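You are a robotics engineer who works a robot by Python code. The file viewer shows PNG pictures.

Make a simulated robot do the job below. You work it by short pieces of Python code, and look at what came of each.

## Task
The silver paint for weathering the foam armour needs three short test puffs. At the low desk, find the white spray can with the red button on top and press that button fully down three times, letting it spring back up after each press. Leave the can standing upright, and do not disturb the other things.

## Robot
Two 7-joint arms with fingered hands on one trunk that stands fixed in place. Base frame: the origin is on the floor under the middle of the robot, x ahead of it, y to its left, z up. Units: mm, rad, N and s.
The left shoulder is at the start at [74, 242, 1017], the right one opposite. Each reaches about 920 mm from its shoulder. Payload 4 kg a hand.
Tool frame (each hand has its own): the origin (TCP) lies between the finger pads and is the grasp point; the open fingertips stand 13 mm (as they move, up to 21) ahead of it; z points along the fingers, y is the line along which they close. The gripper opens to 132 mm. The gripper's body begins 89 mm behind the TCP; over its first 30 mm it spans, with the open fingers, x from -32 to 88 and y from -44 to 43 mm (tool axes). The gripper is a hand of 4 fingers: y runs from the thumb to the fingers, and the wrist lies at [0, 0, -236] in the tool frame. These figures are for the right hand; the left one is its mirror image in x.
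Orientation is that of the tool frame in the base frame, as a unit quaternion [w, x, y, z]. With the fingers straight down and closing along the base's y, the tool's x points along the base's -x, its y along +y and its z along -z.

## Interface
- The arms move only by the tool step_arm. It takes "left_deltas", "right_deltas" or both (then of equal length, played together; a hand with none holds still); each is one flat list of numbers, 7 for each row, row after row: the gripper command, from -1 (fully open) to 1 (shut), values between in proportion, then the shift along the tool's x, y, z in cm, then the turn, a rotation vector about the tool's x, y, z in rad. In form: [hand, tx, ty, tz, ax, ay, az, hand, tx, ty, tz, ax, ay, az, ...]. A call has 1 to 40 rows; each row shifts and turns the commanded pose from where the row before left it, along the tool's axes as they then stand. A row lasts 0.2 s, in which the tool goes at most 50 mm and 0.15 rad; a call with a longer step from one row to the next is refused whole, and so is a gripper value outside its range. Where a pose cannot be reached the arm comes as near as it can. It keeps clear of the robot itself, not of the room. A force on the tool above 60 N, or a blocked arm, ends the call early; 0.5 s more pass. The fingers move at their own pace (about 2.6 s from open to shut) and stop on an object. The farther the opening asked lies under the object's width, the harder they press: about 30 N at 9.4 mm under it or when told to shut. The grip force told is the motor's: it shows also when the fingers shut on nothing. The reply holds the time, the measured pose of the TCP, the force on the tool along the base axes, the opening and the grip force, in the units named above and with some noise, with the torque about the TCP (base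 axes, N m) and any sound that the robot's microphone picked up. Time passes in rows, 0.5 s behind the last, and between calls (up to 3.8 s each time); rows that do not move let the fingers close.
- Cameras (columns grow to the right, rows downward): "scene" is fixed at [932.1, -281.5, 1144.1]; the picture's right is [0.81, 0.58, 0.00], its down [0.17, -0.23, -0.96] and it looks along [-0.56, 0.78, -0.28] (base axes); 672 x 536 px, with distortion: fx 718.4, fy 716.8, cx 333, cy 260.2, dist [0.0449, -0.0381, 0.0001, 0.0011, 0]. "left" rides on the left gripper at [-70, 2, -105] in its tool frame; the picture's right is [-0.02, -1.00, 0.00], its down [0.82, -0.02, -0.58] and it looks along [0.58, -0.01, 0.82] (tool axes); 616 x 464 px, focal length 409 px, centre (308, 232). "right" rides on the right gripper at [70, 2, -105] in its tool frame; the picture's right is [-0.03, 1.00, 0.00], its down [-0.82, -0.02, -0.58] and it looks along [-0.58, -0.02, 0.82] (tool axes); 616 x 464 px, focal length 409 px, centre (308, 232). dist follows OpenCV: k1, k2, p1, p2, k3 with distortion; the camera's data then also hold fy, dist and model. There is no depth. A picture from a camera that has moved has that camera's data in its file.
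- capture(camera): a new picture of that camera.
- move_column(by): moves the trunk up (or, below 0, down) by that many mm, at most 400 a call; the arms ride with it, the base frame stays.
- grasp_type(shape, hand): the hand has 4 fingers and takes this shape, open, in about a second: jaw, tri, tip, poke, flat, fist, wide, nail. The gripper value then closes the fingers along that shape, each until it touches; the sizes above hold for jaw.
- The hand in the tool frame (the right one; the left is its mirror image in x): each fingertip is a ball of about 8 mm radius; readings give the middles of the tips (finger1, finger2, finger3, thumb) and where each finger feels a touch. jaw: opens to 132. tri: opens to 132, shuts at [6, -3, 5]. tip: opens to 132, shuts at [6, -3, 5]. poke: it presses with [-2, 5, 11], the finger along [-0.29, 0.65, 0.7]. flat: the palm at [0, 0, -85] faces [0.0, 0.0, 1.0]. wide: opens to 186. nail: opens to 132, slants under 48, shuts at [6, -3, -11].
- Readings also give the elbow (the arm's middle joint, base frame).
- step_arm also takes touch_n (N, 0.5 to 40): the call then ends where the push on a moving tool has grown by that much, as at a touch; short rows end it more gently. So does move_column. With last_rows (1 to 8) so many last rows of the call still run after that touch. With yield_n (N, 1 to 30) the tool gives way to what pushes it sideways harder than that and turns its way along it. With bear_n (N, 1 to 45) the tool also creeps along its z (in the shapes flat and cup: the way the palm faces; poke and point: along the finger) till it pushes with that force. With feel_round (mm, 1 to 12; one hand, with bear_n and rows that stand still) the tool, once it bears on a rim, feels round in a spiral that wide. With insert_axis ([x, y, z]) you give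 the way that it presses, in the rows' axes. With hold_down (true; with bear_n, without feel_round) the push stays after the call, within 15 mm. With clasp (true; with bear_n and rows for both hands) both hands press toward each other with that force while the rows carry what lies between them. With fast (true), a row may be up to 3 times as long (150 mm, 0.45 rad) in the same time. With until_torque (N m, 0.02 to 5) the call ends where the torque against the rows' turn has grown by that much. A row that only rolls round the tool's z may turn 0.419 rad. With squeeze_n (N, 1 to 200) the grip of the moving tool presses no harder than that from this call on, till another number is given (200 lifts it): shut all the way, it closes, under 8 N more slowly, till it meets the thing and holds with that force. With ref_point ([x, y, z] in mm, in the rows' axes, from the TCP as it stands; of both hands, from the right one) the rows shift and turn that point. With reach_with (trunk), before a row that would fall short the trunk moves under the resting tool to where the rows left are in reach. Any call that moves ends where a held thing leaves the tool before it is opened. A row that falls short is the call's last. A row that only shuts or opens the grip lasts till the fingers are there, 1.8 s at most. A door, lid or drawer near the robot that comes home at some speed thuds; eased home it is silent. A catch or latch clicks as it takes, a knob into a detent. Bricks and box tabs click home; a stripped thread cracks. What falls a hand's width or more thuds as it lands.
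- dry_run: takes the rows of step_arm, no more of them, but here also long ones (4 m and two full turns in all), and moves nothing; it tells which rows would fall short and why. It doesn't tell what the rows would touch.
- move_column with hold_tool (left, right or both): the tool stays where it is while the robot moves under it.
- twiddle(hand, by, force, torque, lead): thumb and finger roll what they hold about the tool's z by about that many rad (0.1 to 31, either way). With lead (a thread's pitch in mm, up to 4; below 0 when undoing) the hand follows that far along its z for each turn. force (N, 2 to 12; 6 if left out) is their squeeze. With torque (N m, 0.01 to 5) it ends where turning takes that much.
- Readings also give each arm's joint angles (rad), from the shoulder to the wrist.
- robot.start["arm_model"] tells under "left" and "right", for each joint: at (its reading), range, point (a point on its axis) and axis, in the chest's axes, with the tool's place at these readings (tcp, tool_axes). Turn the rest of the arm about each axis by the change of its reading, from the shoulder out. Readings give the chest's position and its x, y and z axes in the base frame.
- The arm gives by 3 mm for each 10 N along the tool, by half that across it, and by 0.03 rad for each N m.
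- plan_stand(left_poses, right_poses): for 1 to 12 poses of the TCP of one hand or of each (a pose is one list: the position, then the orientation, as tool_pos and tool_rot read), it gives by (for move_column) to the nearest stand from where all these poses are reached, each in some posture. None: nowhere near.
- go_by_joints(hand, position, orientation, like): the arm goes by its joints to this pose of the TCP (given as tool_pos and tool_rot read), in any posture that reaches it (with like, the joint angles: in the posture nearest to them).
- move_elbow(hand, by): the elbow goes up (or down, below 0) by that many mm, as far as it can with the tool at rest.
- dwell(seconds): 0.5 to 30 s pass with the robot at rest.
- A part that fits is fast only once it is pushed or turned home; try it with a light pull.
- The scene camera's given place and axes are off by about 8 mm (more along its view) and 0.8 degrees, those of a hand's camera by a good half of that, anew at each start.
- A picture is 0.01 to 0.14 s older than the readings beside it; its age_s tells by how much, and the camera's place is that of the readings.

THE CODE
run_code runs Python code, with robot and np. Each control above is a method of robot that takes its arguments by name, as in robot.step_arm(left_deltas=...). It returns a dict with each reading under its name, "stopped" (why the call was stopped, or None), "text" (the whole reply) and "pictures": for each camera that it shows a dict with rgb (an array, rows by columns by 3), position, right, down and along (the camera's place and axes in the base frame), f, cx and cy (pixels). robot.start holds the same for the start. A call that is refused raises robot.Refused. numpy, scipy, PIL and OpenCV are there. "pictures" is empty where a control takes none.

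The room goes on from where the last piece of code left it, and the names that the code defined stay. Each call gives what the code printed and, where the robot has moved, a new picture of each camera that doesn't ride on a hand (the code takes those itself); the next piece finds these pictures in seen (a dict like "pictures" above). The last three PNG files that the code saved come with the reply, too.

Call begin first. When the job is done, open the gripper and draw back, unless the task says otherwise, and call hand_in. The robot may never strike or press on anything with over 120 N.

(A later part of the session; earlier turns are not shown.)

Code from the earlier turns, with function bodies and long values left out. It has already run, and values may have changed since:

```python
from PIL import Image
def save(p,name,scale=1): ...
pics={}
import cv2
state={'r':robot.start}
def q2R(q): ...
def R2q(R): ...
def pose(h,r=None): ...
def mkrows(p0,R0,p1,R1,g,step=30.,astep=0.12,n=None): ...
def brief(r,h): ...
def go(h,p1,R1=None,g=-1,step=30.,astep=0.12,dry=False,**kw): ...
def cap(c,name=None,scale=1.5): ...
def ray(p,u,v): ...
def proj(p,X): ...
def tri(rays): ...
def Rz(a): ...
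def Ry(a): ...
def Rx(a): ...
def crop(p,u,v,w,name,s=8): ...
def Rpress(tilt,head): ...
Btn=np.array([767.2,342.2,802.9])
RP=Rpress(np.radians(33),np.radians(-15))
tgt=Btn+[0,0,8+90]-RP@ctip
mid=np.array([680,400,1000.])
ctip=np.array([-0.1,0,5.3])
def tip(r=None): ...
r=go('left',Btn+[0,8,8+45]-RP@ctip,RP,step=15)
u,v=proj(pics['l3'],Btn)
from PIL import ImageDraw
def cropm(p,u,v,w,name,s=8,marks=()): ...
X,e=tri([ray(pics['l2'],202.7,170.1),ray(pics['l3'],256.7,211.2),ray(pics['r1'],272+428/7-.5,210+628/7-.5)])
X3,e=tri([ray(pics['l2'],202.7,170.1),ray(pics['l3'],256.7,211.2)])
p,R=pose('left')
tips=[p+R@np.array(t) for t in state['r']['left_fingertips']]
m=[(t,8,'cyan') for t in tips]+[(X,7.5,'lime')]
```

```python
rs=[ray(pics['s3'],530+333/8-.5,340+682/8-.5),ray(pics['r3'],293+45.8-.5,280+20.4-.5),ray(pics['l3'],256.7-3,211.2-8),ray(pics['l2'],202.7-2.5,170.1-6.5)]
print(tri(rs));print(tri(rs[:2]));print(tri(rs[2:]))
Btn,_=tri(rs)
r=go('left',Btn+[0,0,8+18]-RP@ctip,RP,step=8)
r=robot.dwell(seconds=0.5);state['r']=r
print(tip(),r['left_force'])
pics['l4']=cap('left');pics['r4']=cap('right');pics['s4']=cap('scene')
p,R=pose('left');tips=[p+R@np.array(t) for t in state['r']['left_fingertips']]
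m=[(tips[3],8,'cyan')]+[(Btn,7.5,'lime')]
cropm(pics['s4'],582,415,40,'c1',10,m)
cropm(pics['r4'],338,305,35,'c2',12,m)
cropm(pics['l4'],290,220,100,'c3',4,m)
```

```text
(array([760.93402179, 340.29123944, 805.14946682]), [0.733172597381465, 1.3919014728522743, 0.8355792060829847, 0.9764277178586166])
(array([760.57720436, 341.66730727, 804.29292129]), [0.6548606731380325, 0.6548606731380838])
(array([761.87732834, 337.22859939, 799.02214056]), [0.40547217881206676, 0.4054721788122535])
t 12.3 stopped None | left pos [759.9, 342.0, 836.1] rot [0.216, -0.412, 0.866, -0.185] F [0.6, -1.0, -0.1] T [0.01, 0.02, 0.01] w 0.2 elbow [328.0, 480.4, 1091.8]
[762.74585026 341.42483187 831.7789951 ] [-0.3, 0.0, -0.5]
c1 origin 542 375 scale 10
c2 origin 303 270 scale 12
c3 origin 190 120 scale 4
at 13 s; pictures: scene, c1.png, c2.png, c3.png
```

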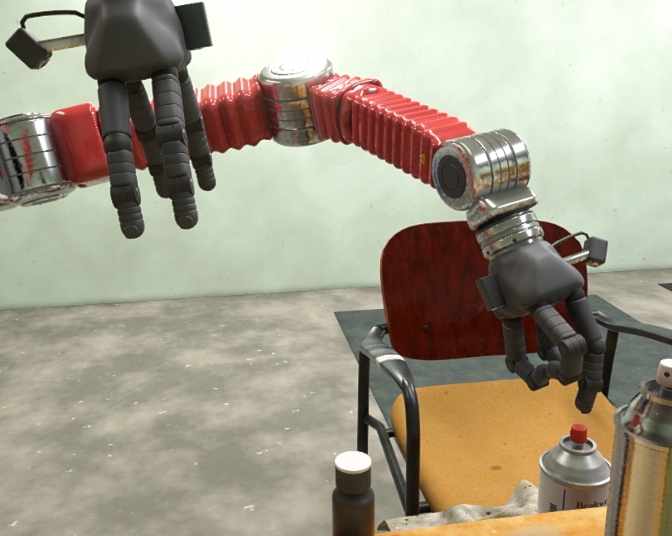

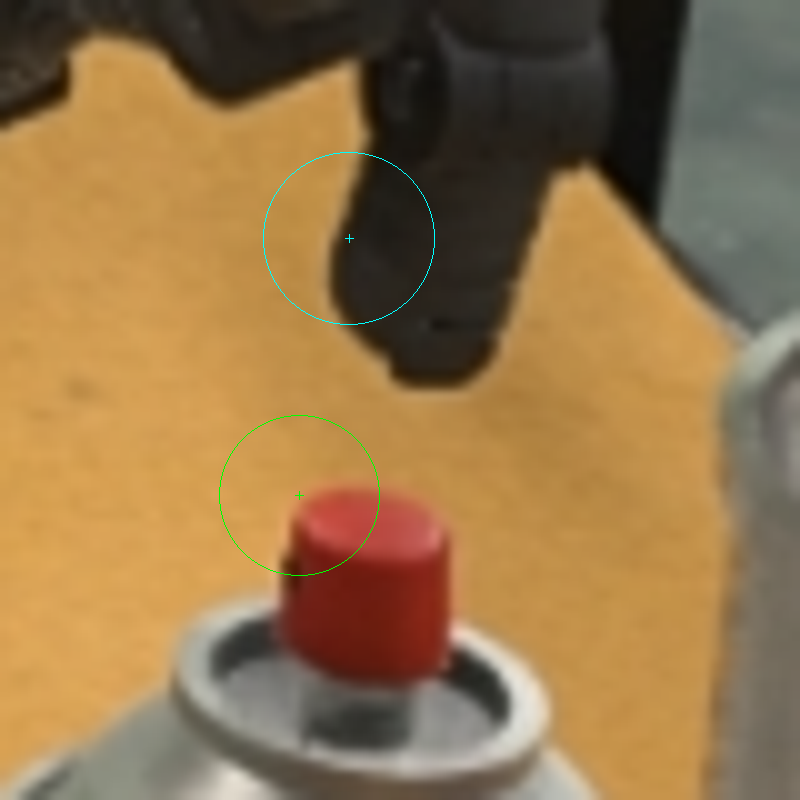

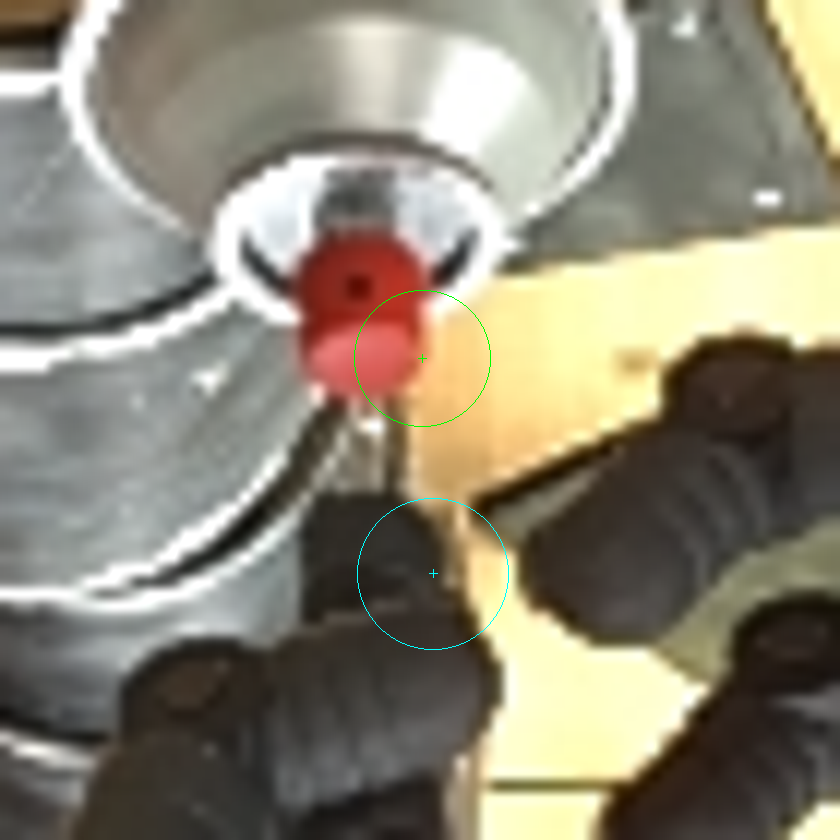

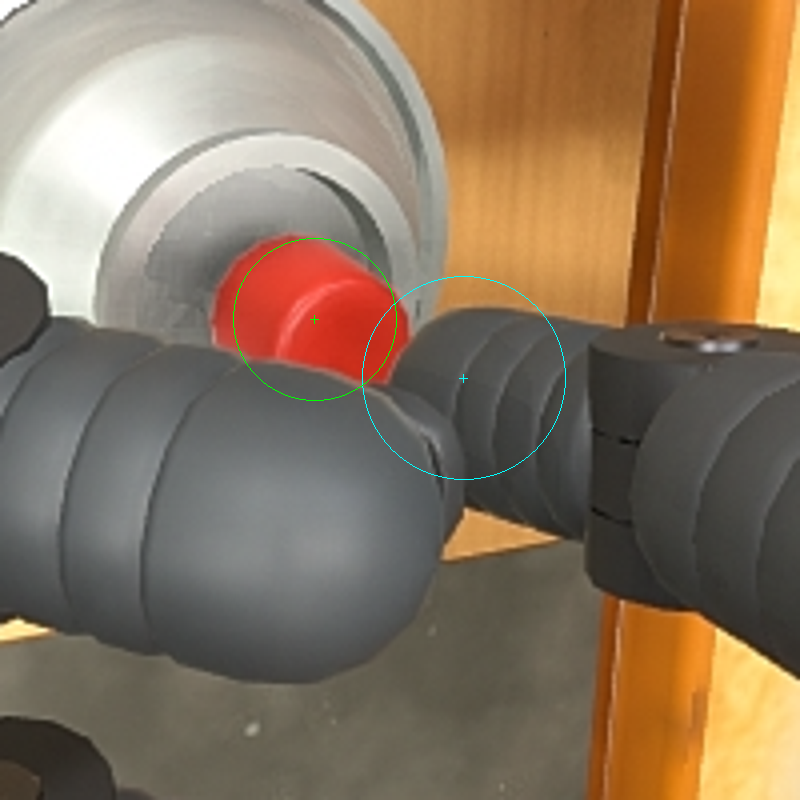

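```python
Btn=np.array([761.0,340.3,805.5])
def shift(dw,n=1,g=-1,still=0,**kw):
    p,R=pose('left'); d=R.T@np.array(dw,float)/n/10
    rows=[float(v) for v in [g,*d,0,0,0]]*n+[g,0,0,0,0,0,0]*still
    r=robot.step_arm(left_deltas=rows,**kw); state['r']=r; return r
want=np.array([758.8,340.9,819.0])
r=shift(want-tip(),n=4,still=2,touch_n=3); print(r['stopped'],tip(),r['left_force'])
e=want-tip()
if np.linalg.norm(e[:2])>0.7:
    r=shift([e[0],e[1],0],n=1,still=2); print(r['stopped'],tip(),r['left_force'])
pics['l5']=cap('left');pics['r5']=cap('right');pics['s5']=cap('scene')
cropm(pics['s5'],582,425,35,'c1',12)
cropm(pics['r5'],336,300,30,'c2',14)
cropm(pics['l5'],290,220,100,'c3',4)
print(r['text'])
```

```text
None [758.64585026 339.82483187 818.0789951 ] [-0.8, 0.0, -0.6]
None [758.64585026 339.72483187 818.1789951 ] [0.5, 0.6, 0.2]
c1 origin 547 390 scale 12
c2 origin 306 270 scale 14
c3 origin 190 120 scale 4
t: 14.9
left_tool_pos: [755.8, 340.4, 822.6]
left_tool_rot: [0.216, -0.412, 0.866, -0.185]
left_force: [0.5, 0.6, 0.2]
left_mean force: [-0.63, 0.21, -0.02]
left_wrist_torque: [-0.05, -0.02, -0.03]
left_gripper_width: 0.2
left_grip_force: 0.2
left_shape: poke
left_fingertips: [[-18.4, 11.4, -33.2], [18.3, 10.0, -33.0], [17.4, -10.2, -33.1], [-0.1, 0.0, 5.3]]
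left_joint angles: [2.086, 0.817, -2.082, 1.332, -1.421, 0.787, -0.19]
left_elbow: [326.8, 480.6, 1085.8]
right_tool_pos: [510.6, 89.3, 1041.6]
right_tool_rot: [0.07, -0.342, 0.937, 0.025]
right_force: [-0.1, -0.6, 0.8]
right_mean force: [0.08, -0.18, -0.09]
right_wrist_torque: [0.02, 0.04, -0.02]
right_gripper_width: 132.0
right_grip_force: 0.0
right_shape: jaw
right_fingertips: [[18.0, 73.9, 5.4], [-17.6, 73.9, 5.0], [-18.1, -74.0, 4.9], [17.6, -75.0, 4.8]]
right_joint angles: [2.192, 0.051, -1.363, 1.333, 1.841, -1.756, -0.909]
right_elbow: [395.5, -228.8, 1169.3]
left joints allow a turn about the tool's z of: [2.793, -3.316]
trunk travel left (down, up): [-250.0, 505.0]
chest position: [55.0, 0.6, 1023.4]
chest axes: [[0.9784, -0.0001, -0.2065], [0.0001, 1.0, -0.0001], [0.2065, 0.0, 0.9784]]
at 15 s; pictures: scene, c1.png, c2.png, c3.png
```

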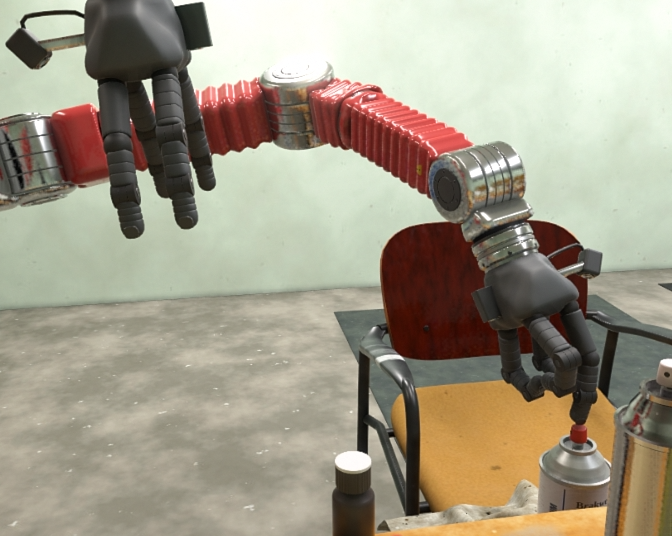

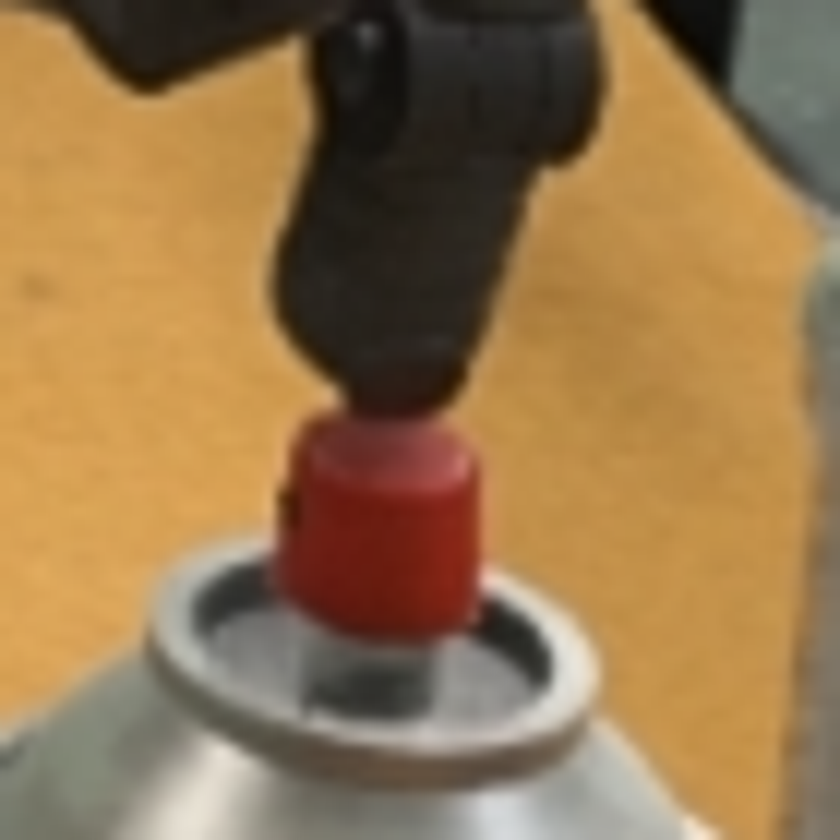

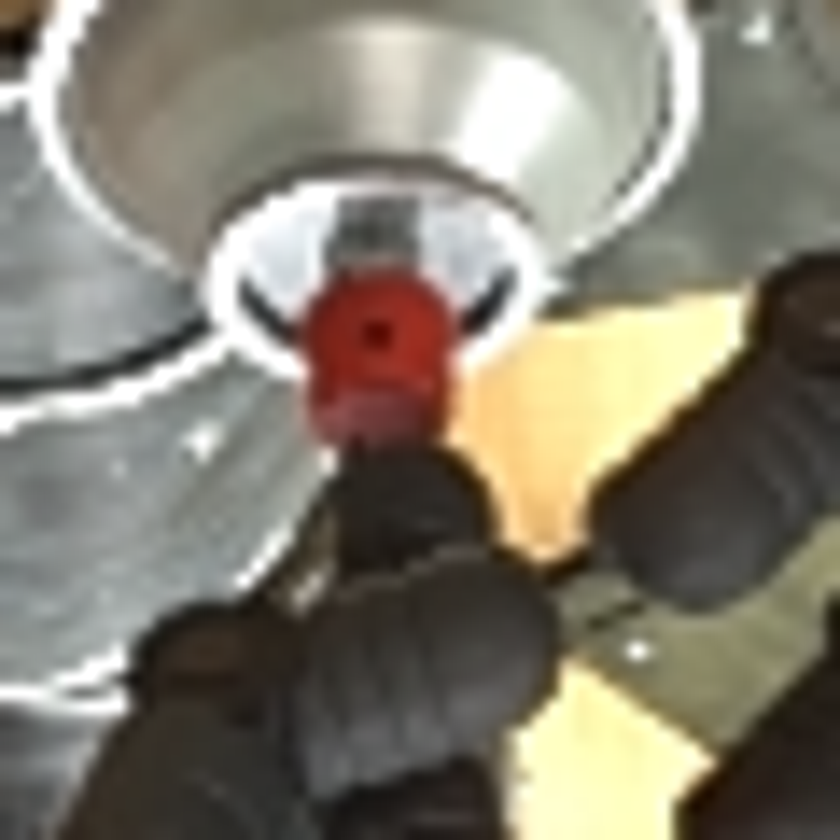

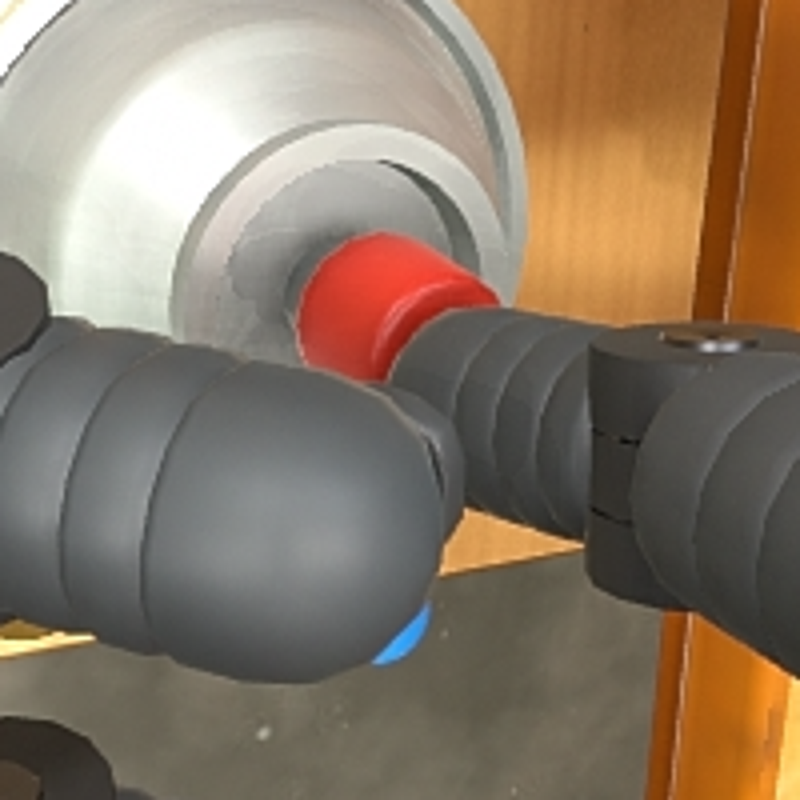

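```python
def btn_low(p):
    a=p['rgb'][432:456,576:583].astype(float)
    red=(a[...,0]-a[...,1])/(a.sum(-1)+30)
    prof=red.mean(1); top=np.median(prof[2:8]) if np.median(prof[2:8])>0.2 else prof.max()
    th=0.5*prof.max()
    i=np.where(prof>th)[0].max()
    if i+1>=len(prof): return 432+i
    return 432+i+(prof[i]-th)/(prof[i]-prof[i+1])
def can_shift(p,ref):
    T=cv2.cvtColor(ref['rgb'][456:490,540:600],cv2.COLOR_RGB2GRAY).astype(np.float32)
    I=cv2.cvtColor(p['rgb'][446:500,530:610],cv2.COLOR_RGB2GRAY).astype(np.float32)
    T=cv2.resize(T,None,fx=4,fy=4);I=cv2.resize(I,None,fx=4,fy=4)
    m=cv2.matchTemplate(I,T,cv2.TM_CCOEFF_NORMED);y,x=np.unravel_index(m.argmax(),m.shape)
    return np.array([x/4-10,y/4-10])
b0=btn_low(pics['s5']);print('b0',b0,btn_low(pics['s1']),can_shift(pics['s5'],pics['s1']))
log=[];frames=[pics['s5']];tot=0;prev=(0,0)
for k in range(11):
    dz=4.5 if k==0 else 2.0
    r=shift([0,0,-dz],n=1);tot+=dz
    p=cap('scene');frames.append(p)
    b=btn_low(p)-b0;F=np.array(r['left_force']);cs=can_shift(p,pics['s1'])
    print(r['t'],'cmd',tot,'tip',tip().round(1),'ft',r['left_fingertips'][3],'F',F,'btn px',round(b,2),'can',cs,r['stopped'],[l for l in r['text'].split('\n') if 'sound' in l or 'touch' in l or 'hear' in l])
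    log.append((tot,tip(),F,b))
    if r['stopped'] or abs(F[2])>34 or np.abs(cs).max()>3 or np.linalg.norm(F[:2])>7: break
    if b>1.5 and b-prev[0]<0.25 and abs(F[2])-prev[1]>2.5: print('bottomed');break
    prev=(b,abs(F[2]))
pl=cap('left')
r=shift([0,0,tot+3],n=3,still=2)
p=cap('scene');frames.append(p)
print('up',r['t'],tip().round(1),r['left_force'],btn_low(p)-b0,can_shift(p,pics['s1']));print(r['text'])
def strip(frames,name):
    ims=[np.array(Image.fromarray(f['rgb'][405:470,555:605]).resize((250,325),Image.BICUBIC)) for f in frames]
    while len(ims)%5: ims.append(np.zeros_like(ims[0]))
    Image.fromarray(np.vstack([np.hstack(ims[i:i+5]) for i in range(0,len(ims),5)])).save(name+'.png')
strip(frames,'c1');cropm(pl,290,220,100,'c3',4)
```

```text
b0 442.54768081593807 442.5033388015565 [0.25 0.  ]
15.6 cmd 4.5 tip [759.2 341.2 814.4] ft [-0.1, 0.0, 5.3] F [-0.1 -0.4  2. ] btn px 0.12 can [0.25 0.  ] None ['left_touch: [-, -, -, [-0.5, 0.1, 16.1]]']
16.2 cmd 6.5 tip [759.4 341.2 814.2] ft [-0.1, 0.0, 5.3] F [-0.3  0.5  4.2] btn px 0.22 can [0.75 0.25] None ['left_touch: [-, -, -, [-0.6, 0.0, 16.2]]']
16.7 cmd 8.5 tip [758.4 342.8 815.6] ft [-0.1, 0.0, 5.3] F [-0.6  1.2  6.9] btn px 1.04 can [0.25 0.5 ] None ['left_touch: [-, -, -, [-0.3, -0.8, 16.4]]']
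17.3 cmd 10.5 tip [761.5 340.3 813.2] ft [-0.1, -0.7, 6.9] F [-0.7  1.3  8.1] btn px 1.79 can [0.5  0.75] None ['left_touch: [-, -, -, [-0.9, -0.8, 16.4]]', 'heard: click']
17.8 cmd 12.5 tip [760.  340.2 813. ] ft [-0.6, 0.4, 6.0] F [-1.   1.1  9.6] btn px 2.72 can [1. 1.] None ['left_touch: [-, -, -, [-0.7, 0.3, 15.5]]']
18.2 cmd 14.5 tip [758.9 340.2 810.8] ft [0.1, 0.2, 5.2] F [-0.8  0.9 12.9] btn px 3.54 can [0.75 0.75] None ['left_touch: [-, -, -, [-0.8, 0.1, 14.8]]']
18.6 cmd 16.5 tip [760.3 339.9 810.5] ft [-0.3, -0.6, 6.4] F [-1.9  1.9 17.1] btn px 3.66 can [1. 1.] None ['left_touch: [-, -, -, [-1.2, 0.2, 16.5]]']
bottomed
up 19.8 [759.8 340.1 821.3] [0.4, 0.2, 0.4] 0.5577292390490243 [0.75 0.75]
t: 19.8
left_tool_pos: [757.5, 341.6, 825.6]
left_tool_rot: [0.215, -0.413, 0.866, -0.184]
left_force: [0.4, 0.2, 0.4]
left_mean force: [-0.25, -0.16, 0.17]
left_wrist_torque: [0.02, -0.02, 0.0]
left_gripper_width: 0.2
left_grip_force: 0.0
left_shape: poke
left_fingertips: [[-18.4, 11.4, -33.2], [18.3, 10.0, -33.0], [17.4, -10.2, -33.1], [0.8, -0.2, 5.0]]
left_joint angles: [2.084, 0.817, -2.068, 1.325, -1.421, 0.798, -0.195]
left_elbow: [329.0, 481.3, 1086.2]
right_tool_pos: [508.6, 88.6, 1041.9]
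right_tool_rot: [0.07, -0.342, 0.937, 0.025]
right_force: [-0.5, 0.5, 0.2]
right_mean force: [-0.1, 0.08, -0.3]
right_wrist_torque: [0.01, 0.06, 0.02]
right_gripper_width: 132.0
right_grip_force: 0.1
right_shape: jaw
right_fingertips: [[18.0, 73.9, 5.4], [-17.6, 73.9, 5.0], [-18.1, -74.0, 4.9], [17.6, -75.0, 4.8]]
right_joint angles: [2.194, 0.051, -1.363, 1.333, 1.841, -1.758, -0.909]
right_elbow: [396.8, -230.7, 1170.0]
left joints allow a turn about the tool's z of: [2.793, -3.316]
trunk travel left (down, up): [-250.0, 505.0]
chest position: [55.0, -0.4, 1024.7]
chest axes: [[0.9784, 0.0, -0.2068], [0.0, 1.0, 0.0], [0.2068, 0.0, 0.9784]]
c3 origin 190 120 scale 4
at 20 s; pictures: scene, c1.png, c3.png
```

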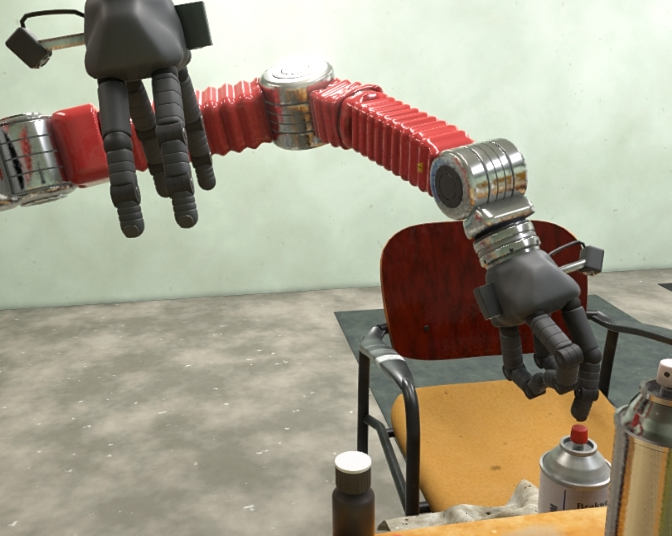

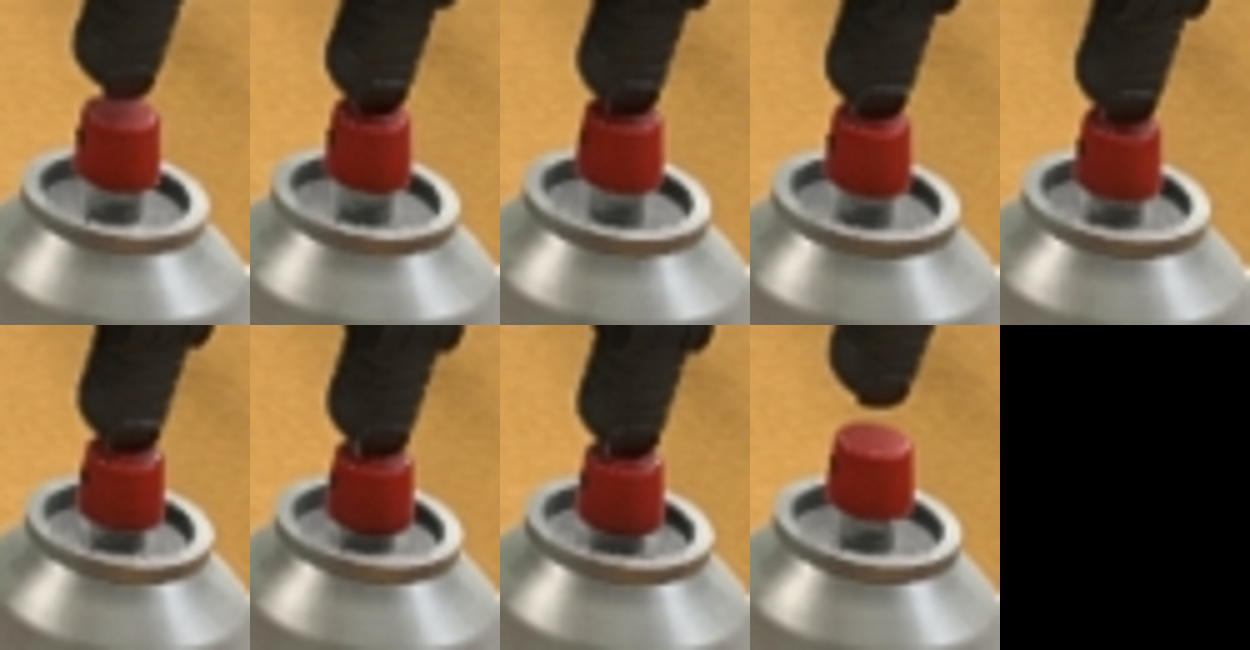

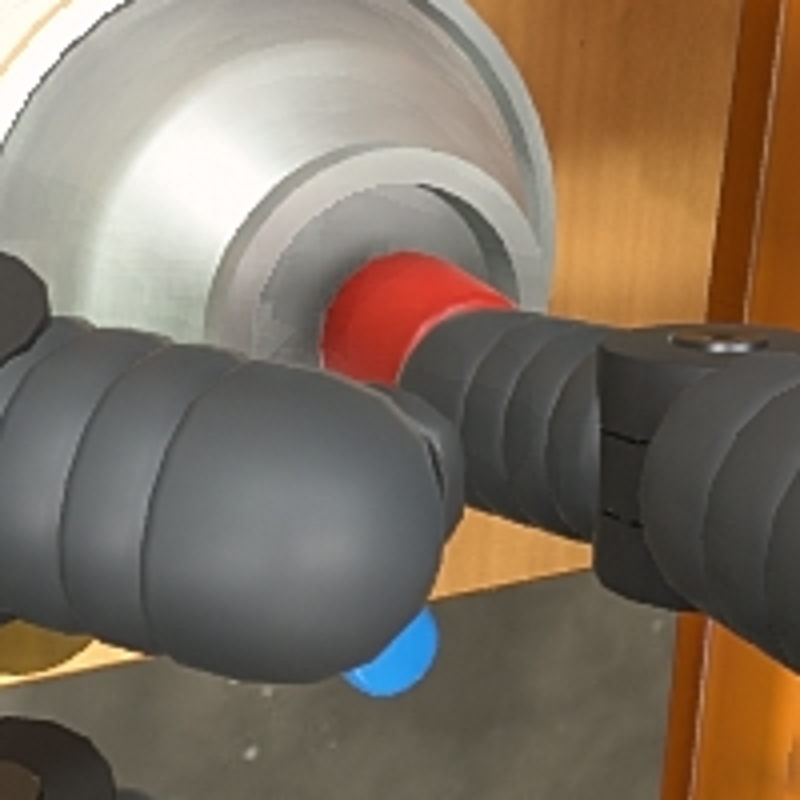

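```python
def rep(tag,r):
    p=cap('scene');frames.append(p);b=btn_low(p)-b0;cs=can_shift(p,pics['s1'])
    print(tag,r['t'],'tip',tip().round(1),'F',r['left_force'],'btn px',round(b,2),'rel',round(b-cs[1],2),'can',cs,r['stopped'],[l for l in r['text'].split('\n') if 'touch' in l or 'hear' in l])
    return b,cs
frames=[]
r=shift([0.3,-0.6,-5.5],n=2);rep('above',r)
r=shift([-1.1,1.1,-13],n=3);b,cs=rep('down',r)
extra=np.zeros(3)
if abs(r['left_force'][2])<20 and np.abs(cs).max()<3:
    extra=np.array([-0.3,0.3,-3.5]);r=shift(extra,n=1);rep('stop check',r)
r=shift(np.array([1.1,-1.1,13+4])-extra,n=3,still=2);rep('up',r)
strip(frames,'c1')
```

```text
above 20.5 tip [759.5 342.2 815.2] F [-0.1, -0.2, 0.3] btn px 0.56 rel -0.19 can [0.75 0.75] None []
down 21.6 tip [761.6 341.4 811.6] F [-0.4, 0.9, 14.8] btn px 3.85 rel 2.6 can [1.   1.25] None ['left_touch: [-, -, -, [-0.3, -1.4, 16.3]]', 'heard: click']
stop check 22.2 tip [762.1 340.  812.8] F [-1.6, 2.0, 18.2] btn px 4.01 rel 2.51 can [1.25 1.5 ] None ['left_touch: [-, -, -, [-2.0, -1.2, 16.5]]']
up 23.3 tip [758.9 341.1 819.1] F [0.9, -1.2, 0.2] btn px 0.92 rel -0.08 can [1. 1.] None []
at 23 s; pictures: scene, c1.png
```

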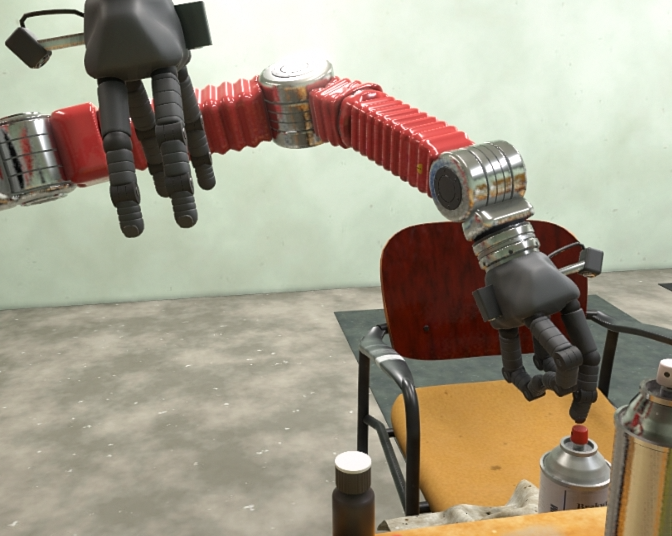

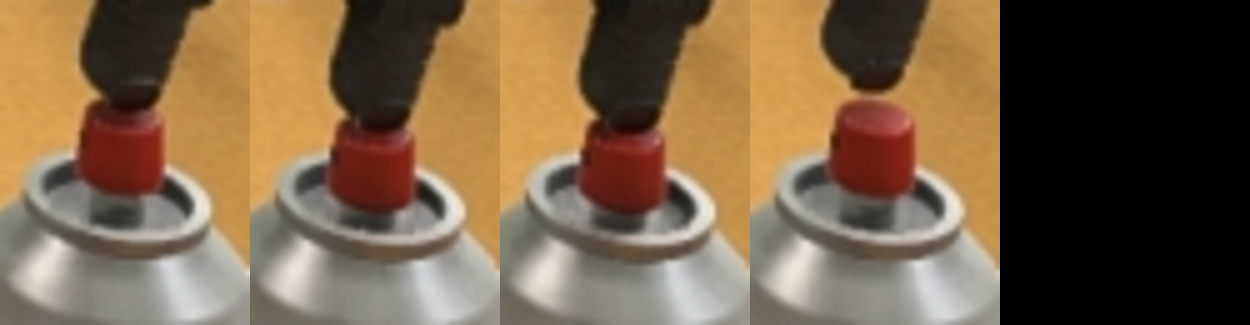

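```python
frames=[]
r=shift([-0.3,0,-4],n=1);rep('above',r)
r=shift([-1.4,1.4,-15],n=3);b,cs=rep('down',r)
extra=np.zeros(3)
if abs(r['left_force'][2])<15 and np.abs(cs).max()<3:
    extra=np.array([-0.2,0.2,-2.]);r=shift(extra,n=1);rep('stop check',r)
r=shift(np.array([1.4,-1.4,15+6])-extra,n=3,still=2);rep('up',r)
strip(frames,'c1')
```

```text
above 23.9 tip [759.6 339.6 815.3] F [0.7, 0.1, -0.3] btn px 0.92 rel -0.08 can [1. 1.] None []
down 24.9 tip [759.8 341.1 812.6] F [-1.9, 1.7, 18.3] btn px 4.29 rel 2.54 can [1.75 1.75] None ['left_touch: [-, -, -, [-0.6, -0.8, 15.9]]', 'heard: click']
up 26.0 tip [760.3 341.9 820.4] F [-0.8, 0.2, 0.6] btn px 1.04 rel -0.21 can [1.   1.25] None []
at 26 s; pictures: scene, c1.png
```

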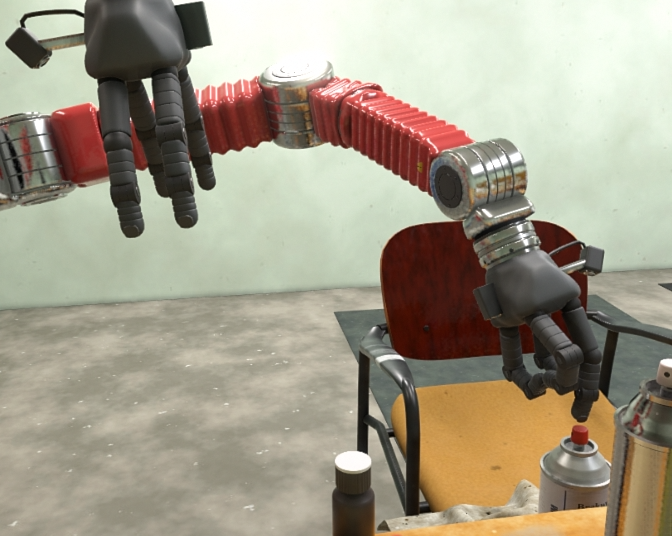

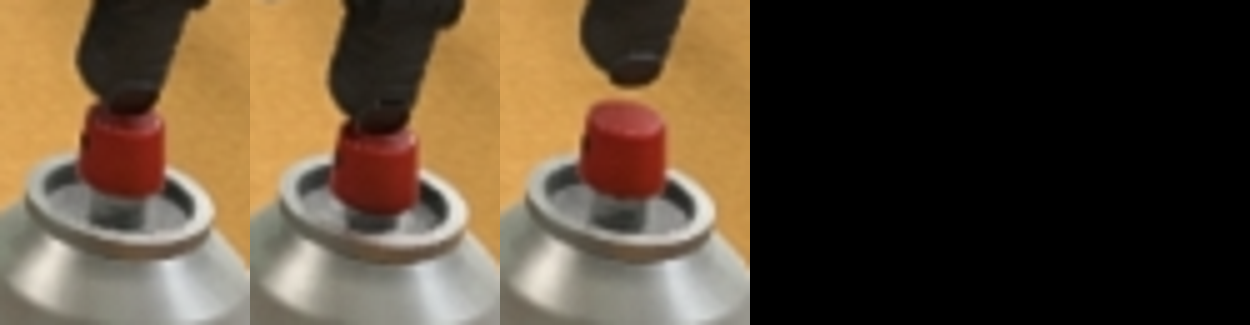

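```python
r=shift([0,0,85],n=5)
cap('left','l6')
r=go('left',[600,430,1030],step=25)
r=robot.grasp_type(shape='jaw',hand='left');state['r']=r;brief(r,'left')
r=robot.dwell(seconds=2);state['r']=r;print(r['text'])
pr=cap('right');ps=cap('scene')
print('btn',btn_low(ps)-b0,'can',can_shift(ps,pics['s1']))
Image.fromarray(np.hstack([pics['r1']['rgb'],pr['rgb']])).resize((1540,580),Image.LANCZOS).save('cmp.png')
Image.fromarray(np.hstack([pics['l2']['rgb'],pics['l6']['rgb']])).save('l6.png')
```

```text
t 30.7 stopped None | left pos [599.9, 428.5, 1029.8] rot [0.215, -0.412, 0.866, -0.185] F [-0.3, -0.8, -0.6] T [0.02, -0.01, -0.03] w 0.2 elbow [182.8, 563.2, 1117.7]
t 31.6 stopped None | left pos [599.8, 428.5, 1029.8] rot [0.215, -0.412, 0.866, -0.185] F [-0.4, 0.6, -0.4] T [0.02, -0.05, -0.03] w 130.5 elbow [182.8, 563.2, 1117.7]
t: 33.6
left_tool_pos: [599.9, 428.5, 1029.8]
left_tool_rot: [0.215, -0.412, 0.866, -0.185]
left_force: [0.1, 0.3, -0.6]
left_mean force: [0.24, 0.26, -0.07]
left_wrist_torque: [0.0, 0.01, 0.03]
left_gripper_width: 131.4
left_grip_force: 0.0
left_shape: jaw
left_fingertips: [[-18.5, 74.3, 4.5], [17.2, 73.4, 5.2], [18.0, -73.6, 4.8], [-19.5, -73.9, 6.1]]
left_joint angles: [2.618, 1.218, -2.014, 1.665, -1.358, 1.323, -0.253]
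left_elbow: [182.8, 563.2, 1117.7]
right_tool_pos: [508.8, 90.0, 1042.5]
right_tool_rot: [0.07, -0.342, 0.937, 0.025]
right_force: [-0.1, 0.0, -0.4]
right_mean force: [0.02, -0.06, 0.11]
right_wrist_torque: [0.0, -0.01, 0.0]
right_gripper_width: 132.0
right_grip_force: 0.1
right_shape: jaw
right_fingertips: [[18.0, 73.9, 5.4], [-17.6, 73.9, 5.0], [-18.1, -74.0, 4.9], [17.6, -75.0, 4.8]]
right_joint angles: [2.203, 0.049, -1.358, 1.328, 1.843, -1.763, -0.911]
right_elbow: [393.6, -227.4, 1168.2]
trunk travel left (down, up): [-246.0, 509.0]
chest position: [56.0, 0.2, 1020.1]
chest axes: [[0.9775, 0.0, -0.2108], [0.0, 1.0, -0.0001], [0.2108, 0.0001, 0.9775]]
btn 0.9546015042574254 can [1.  1.5]
at 34 s; pictures: scene, cmp.png, l6.png
```

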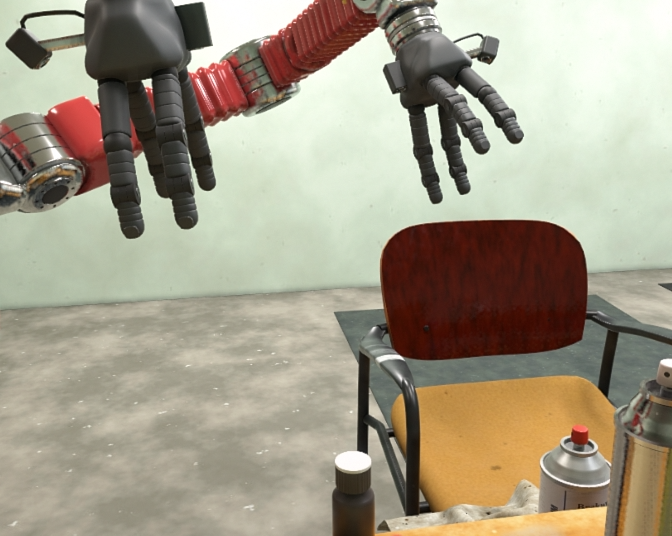

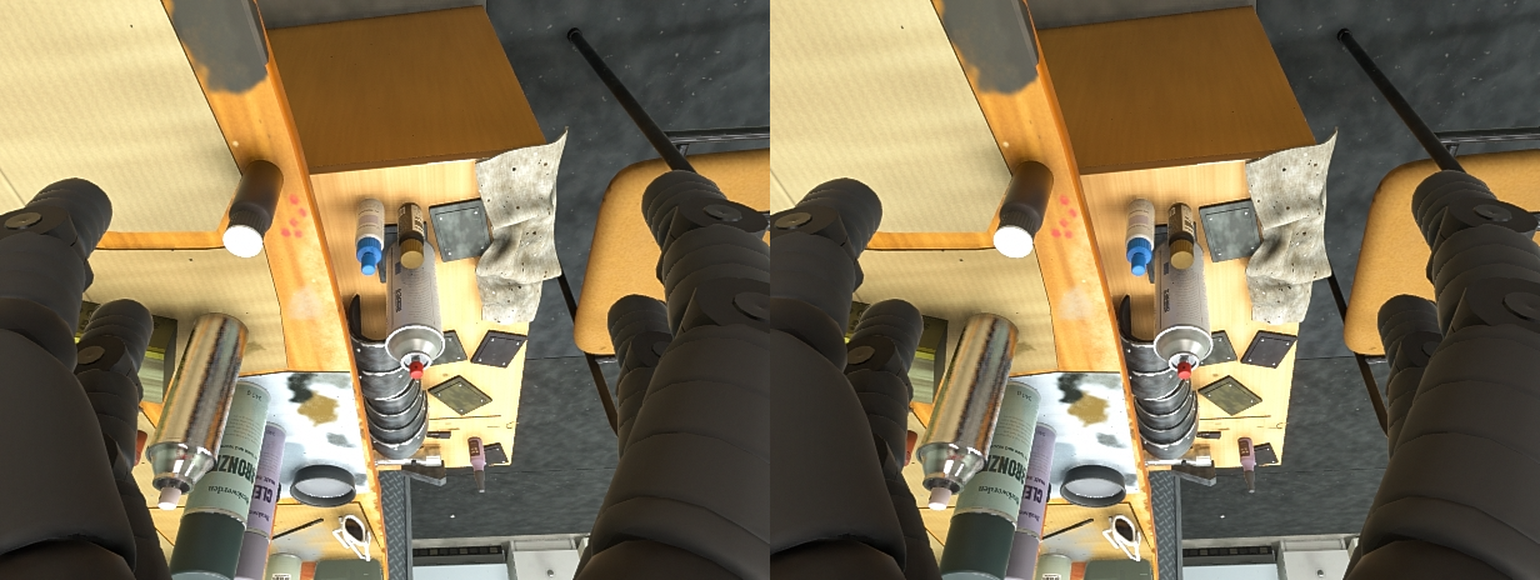

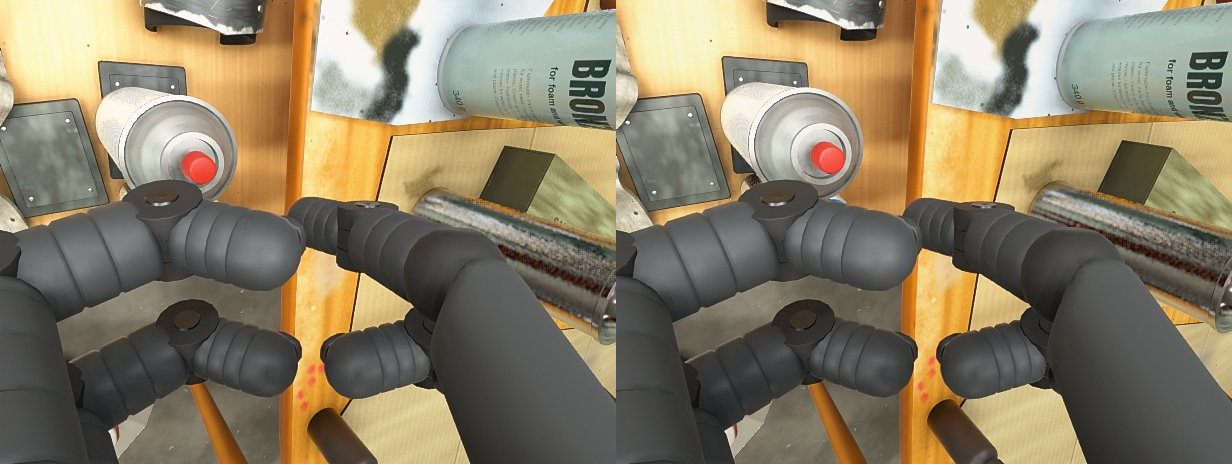

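Request:
hand_in()

```text
Handed in.
```

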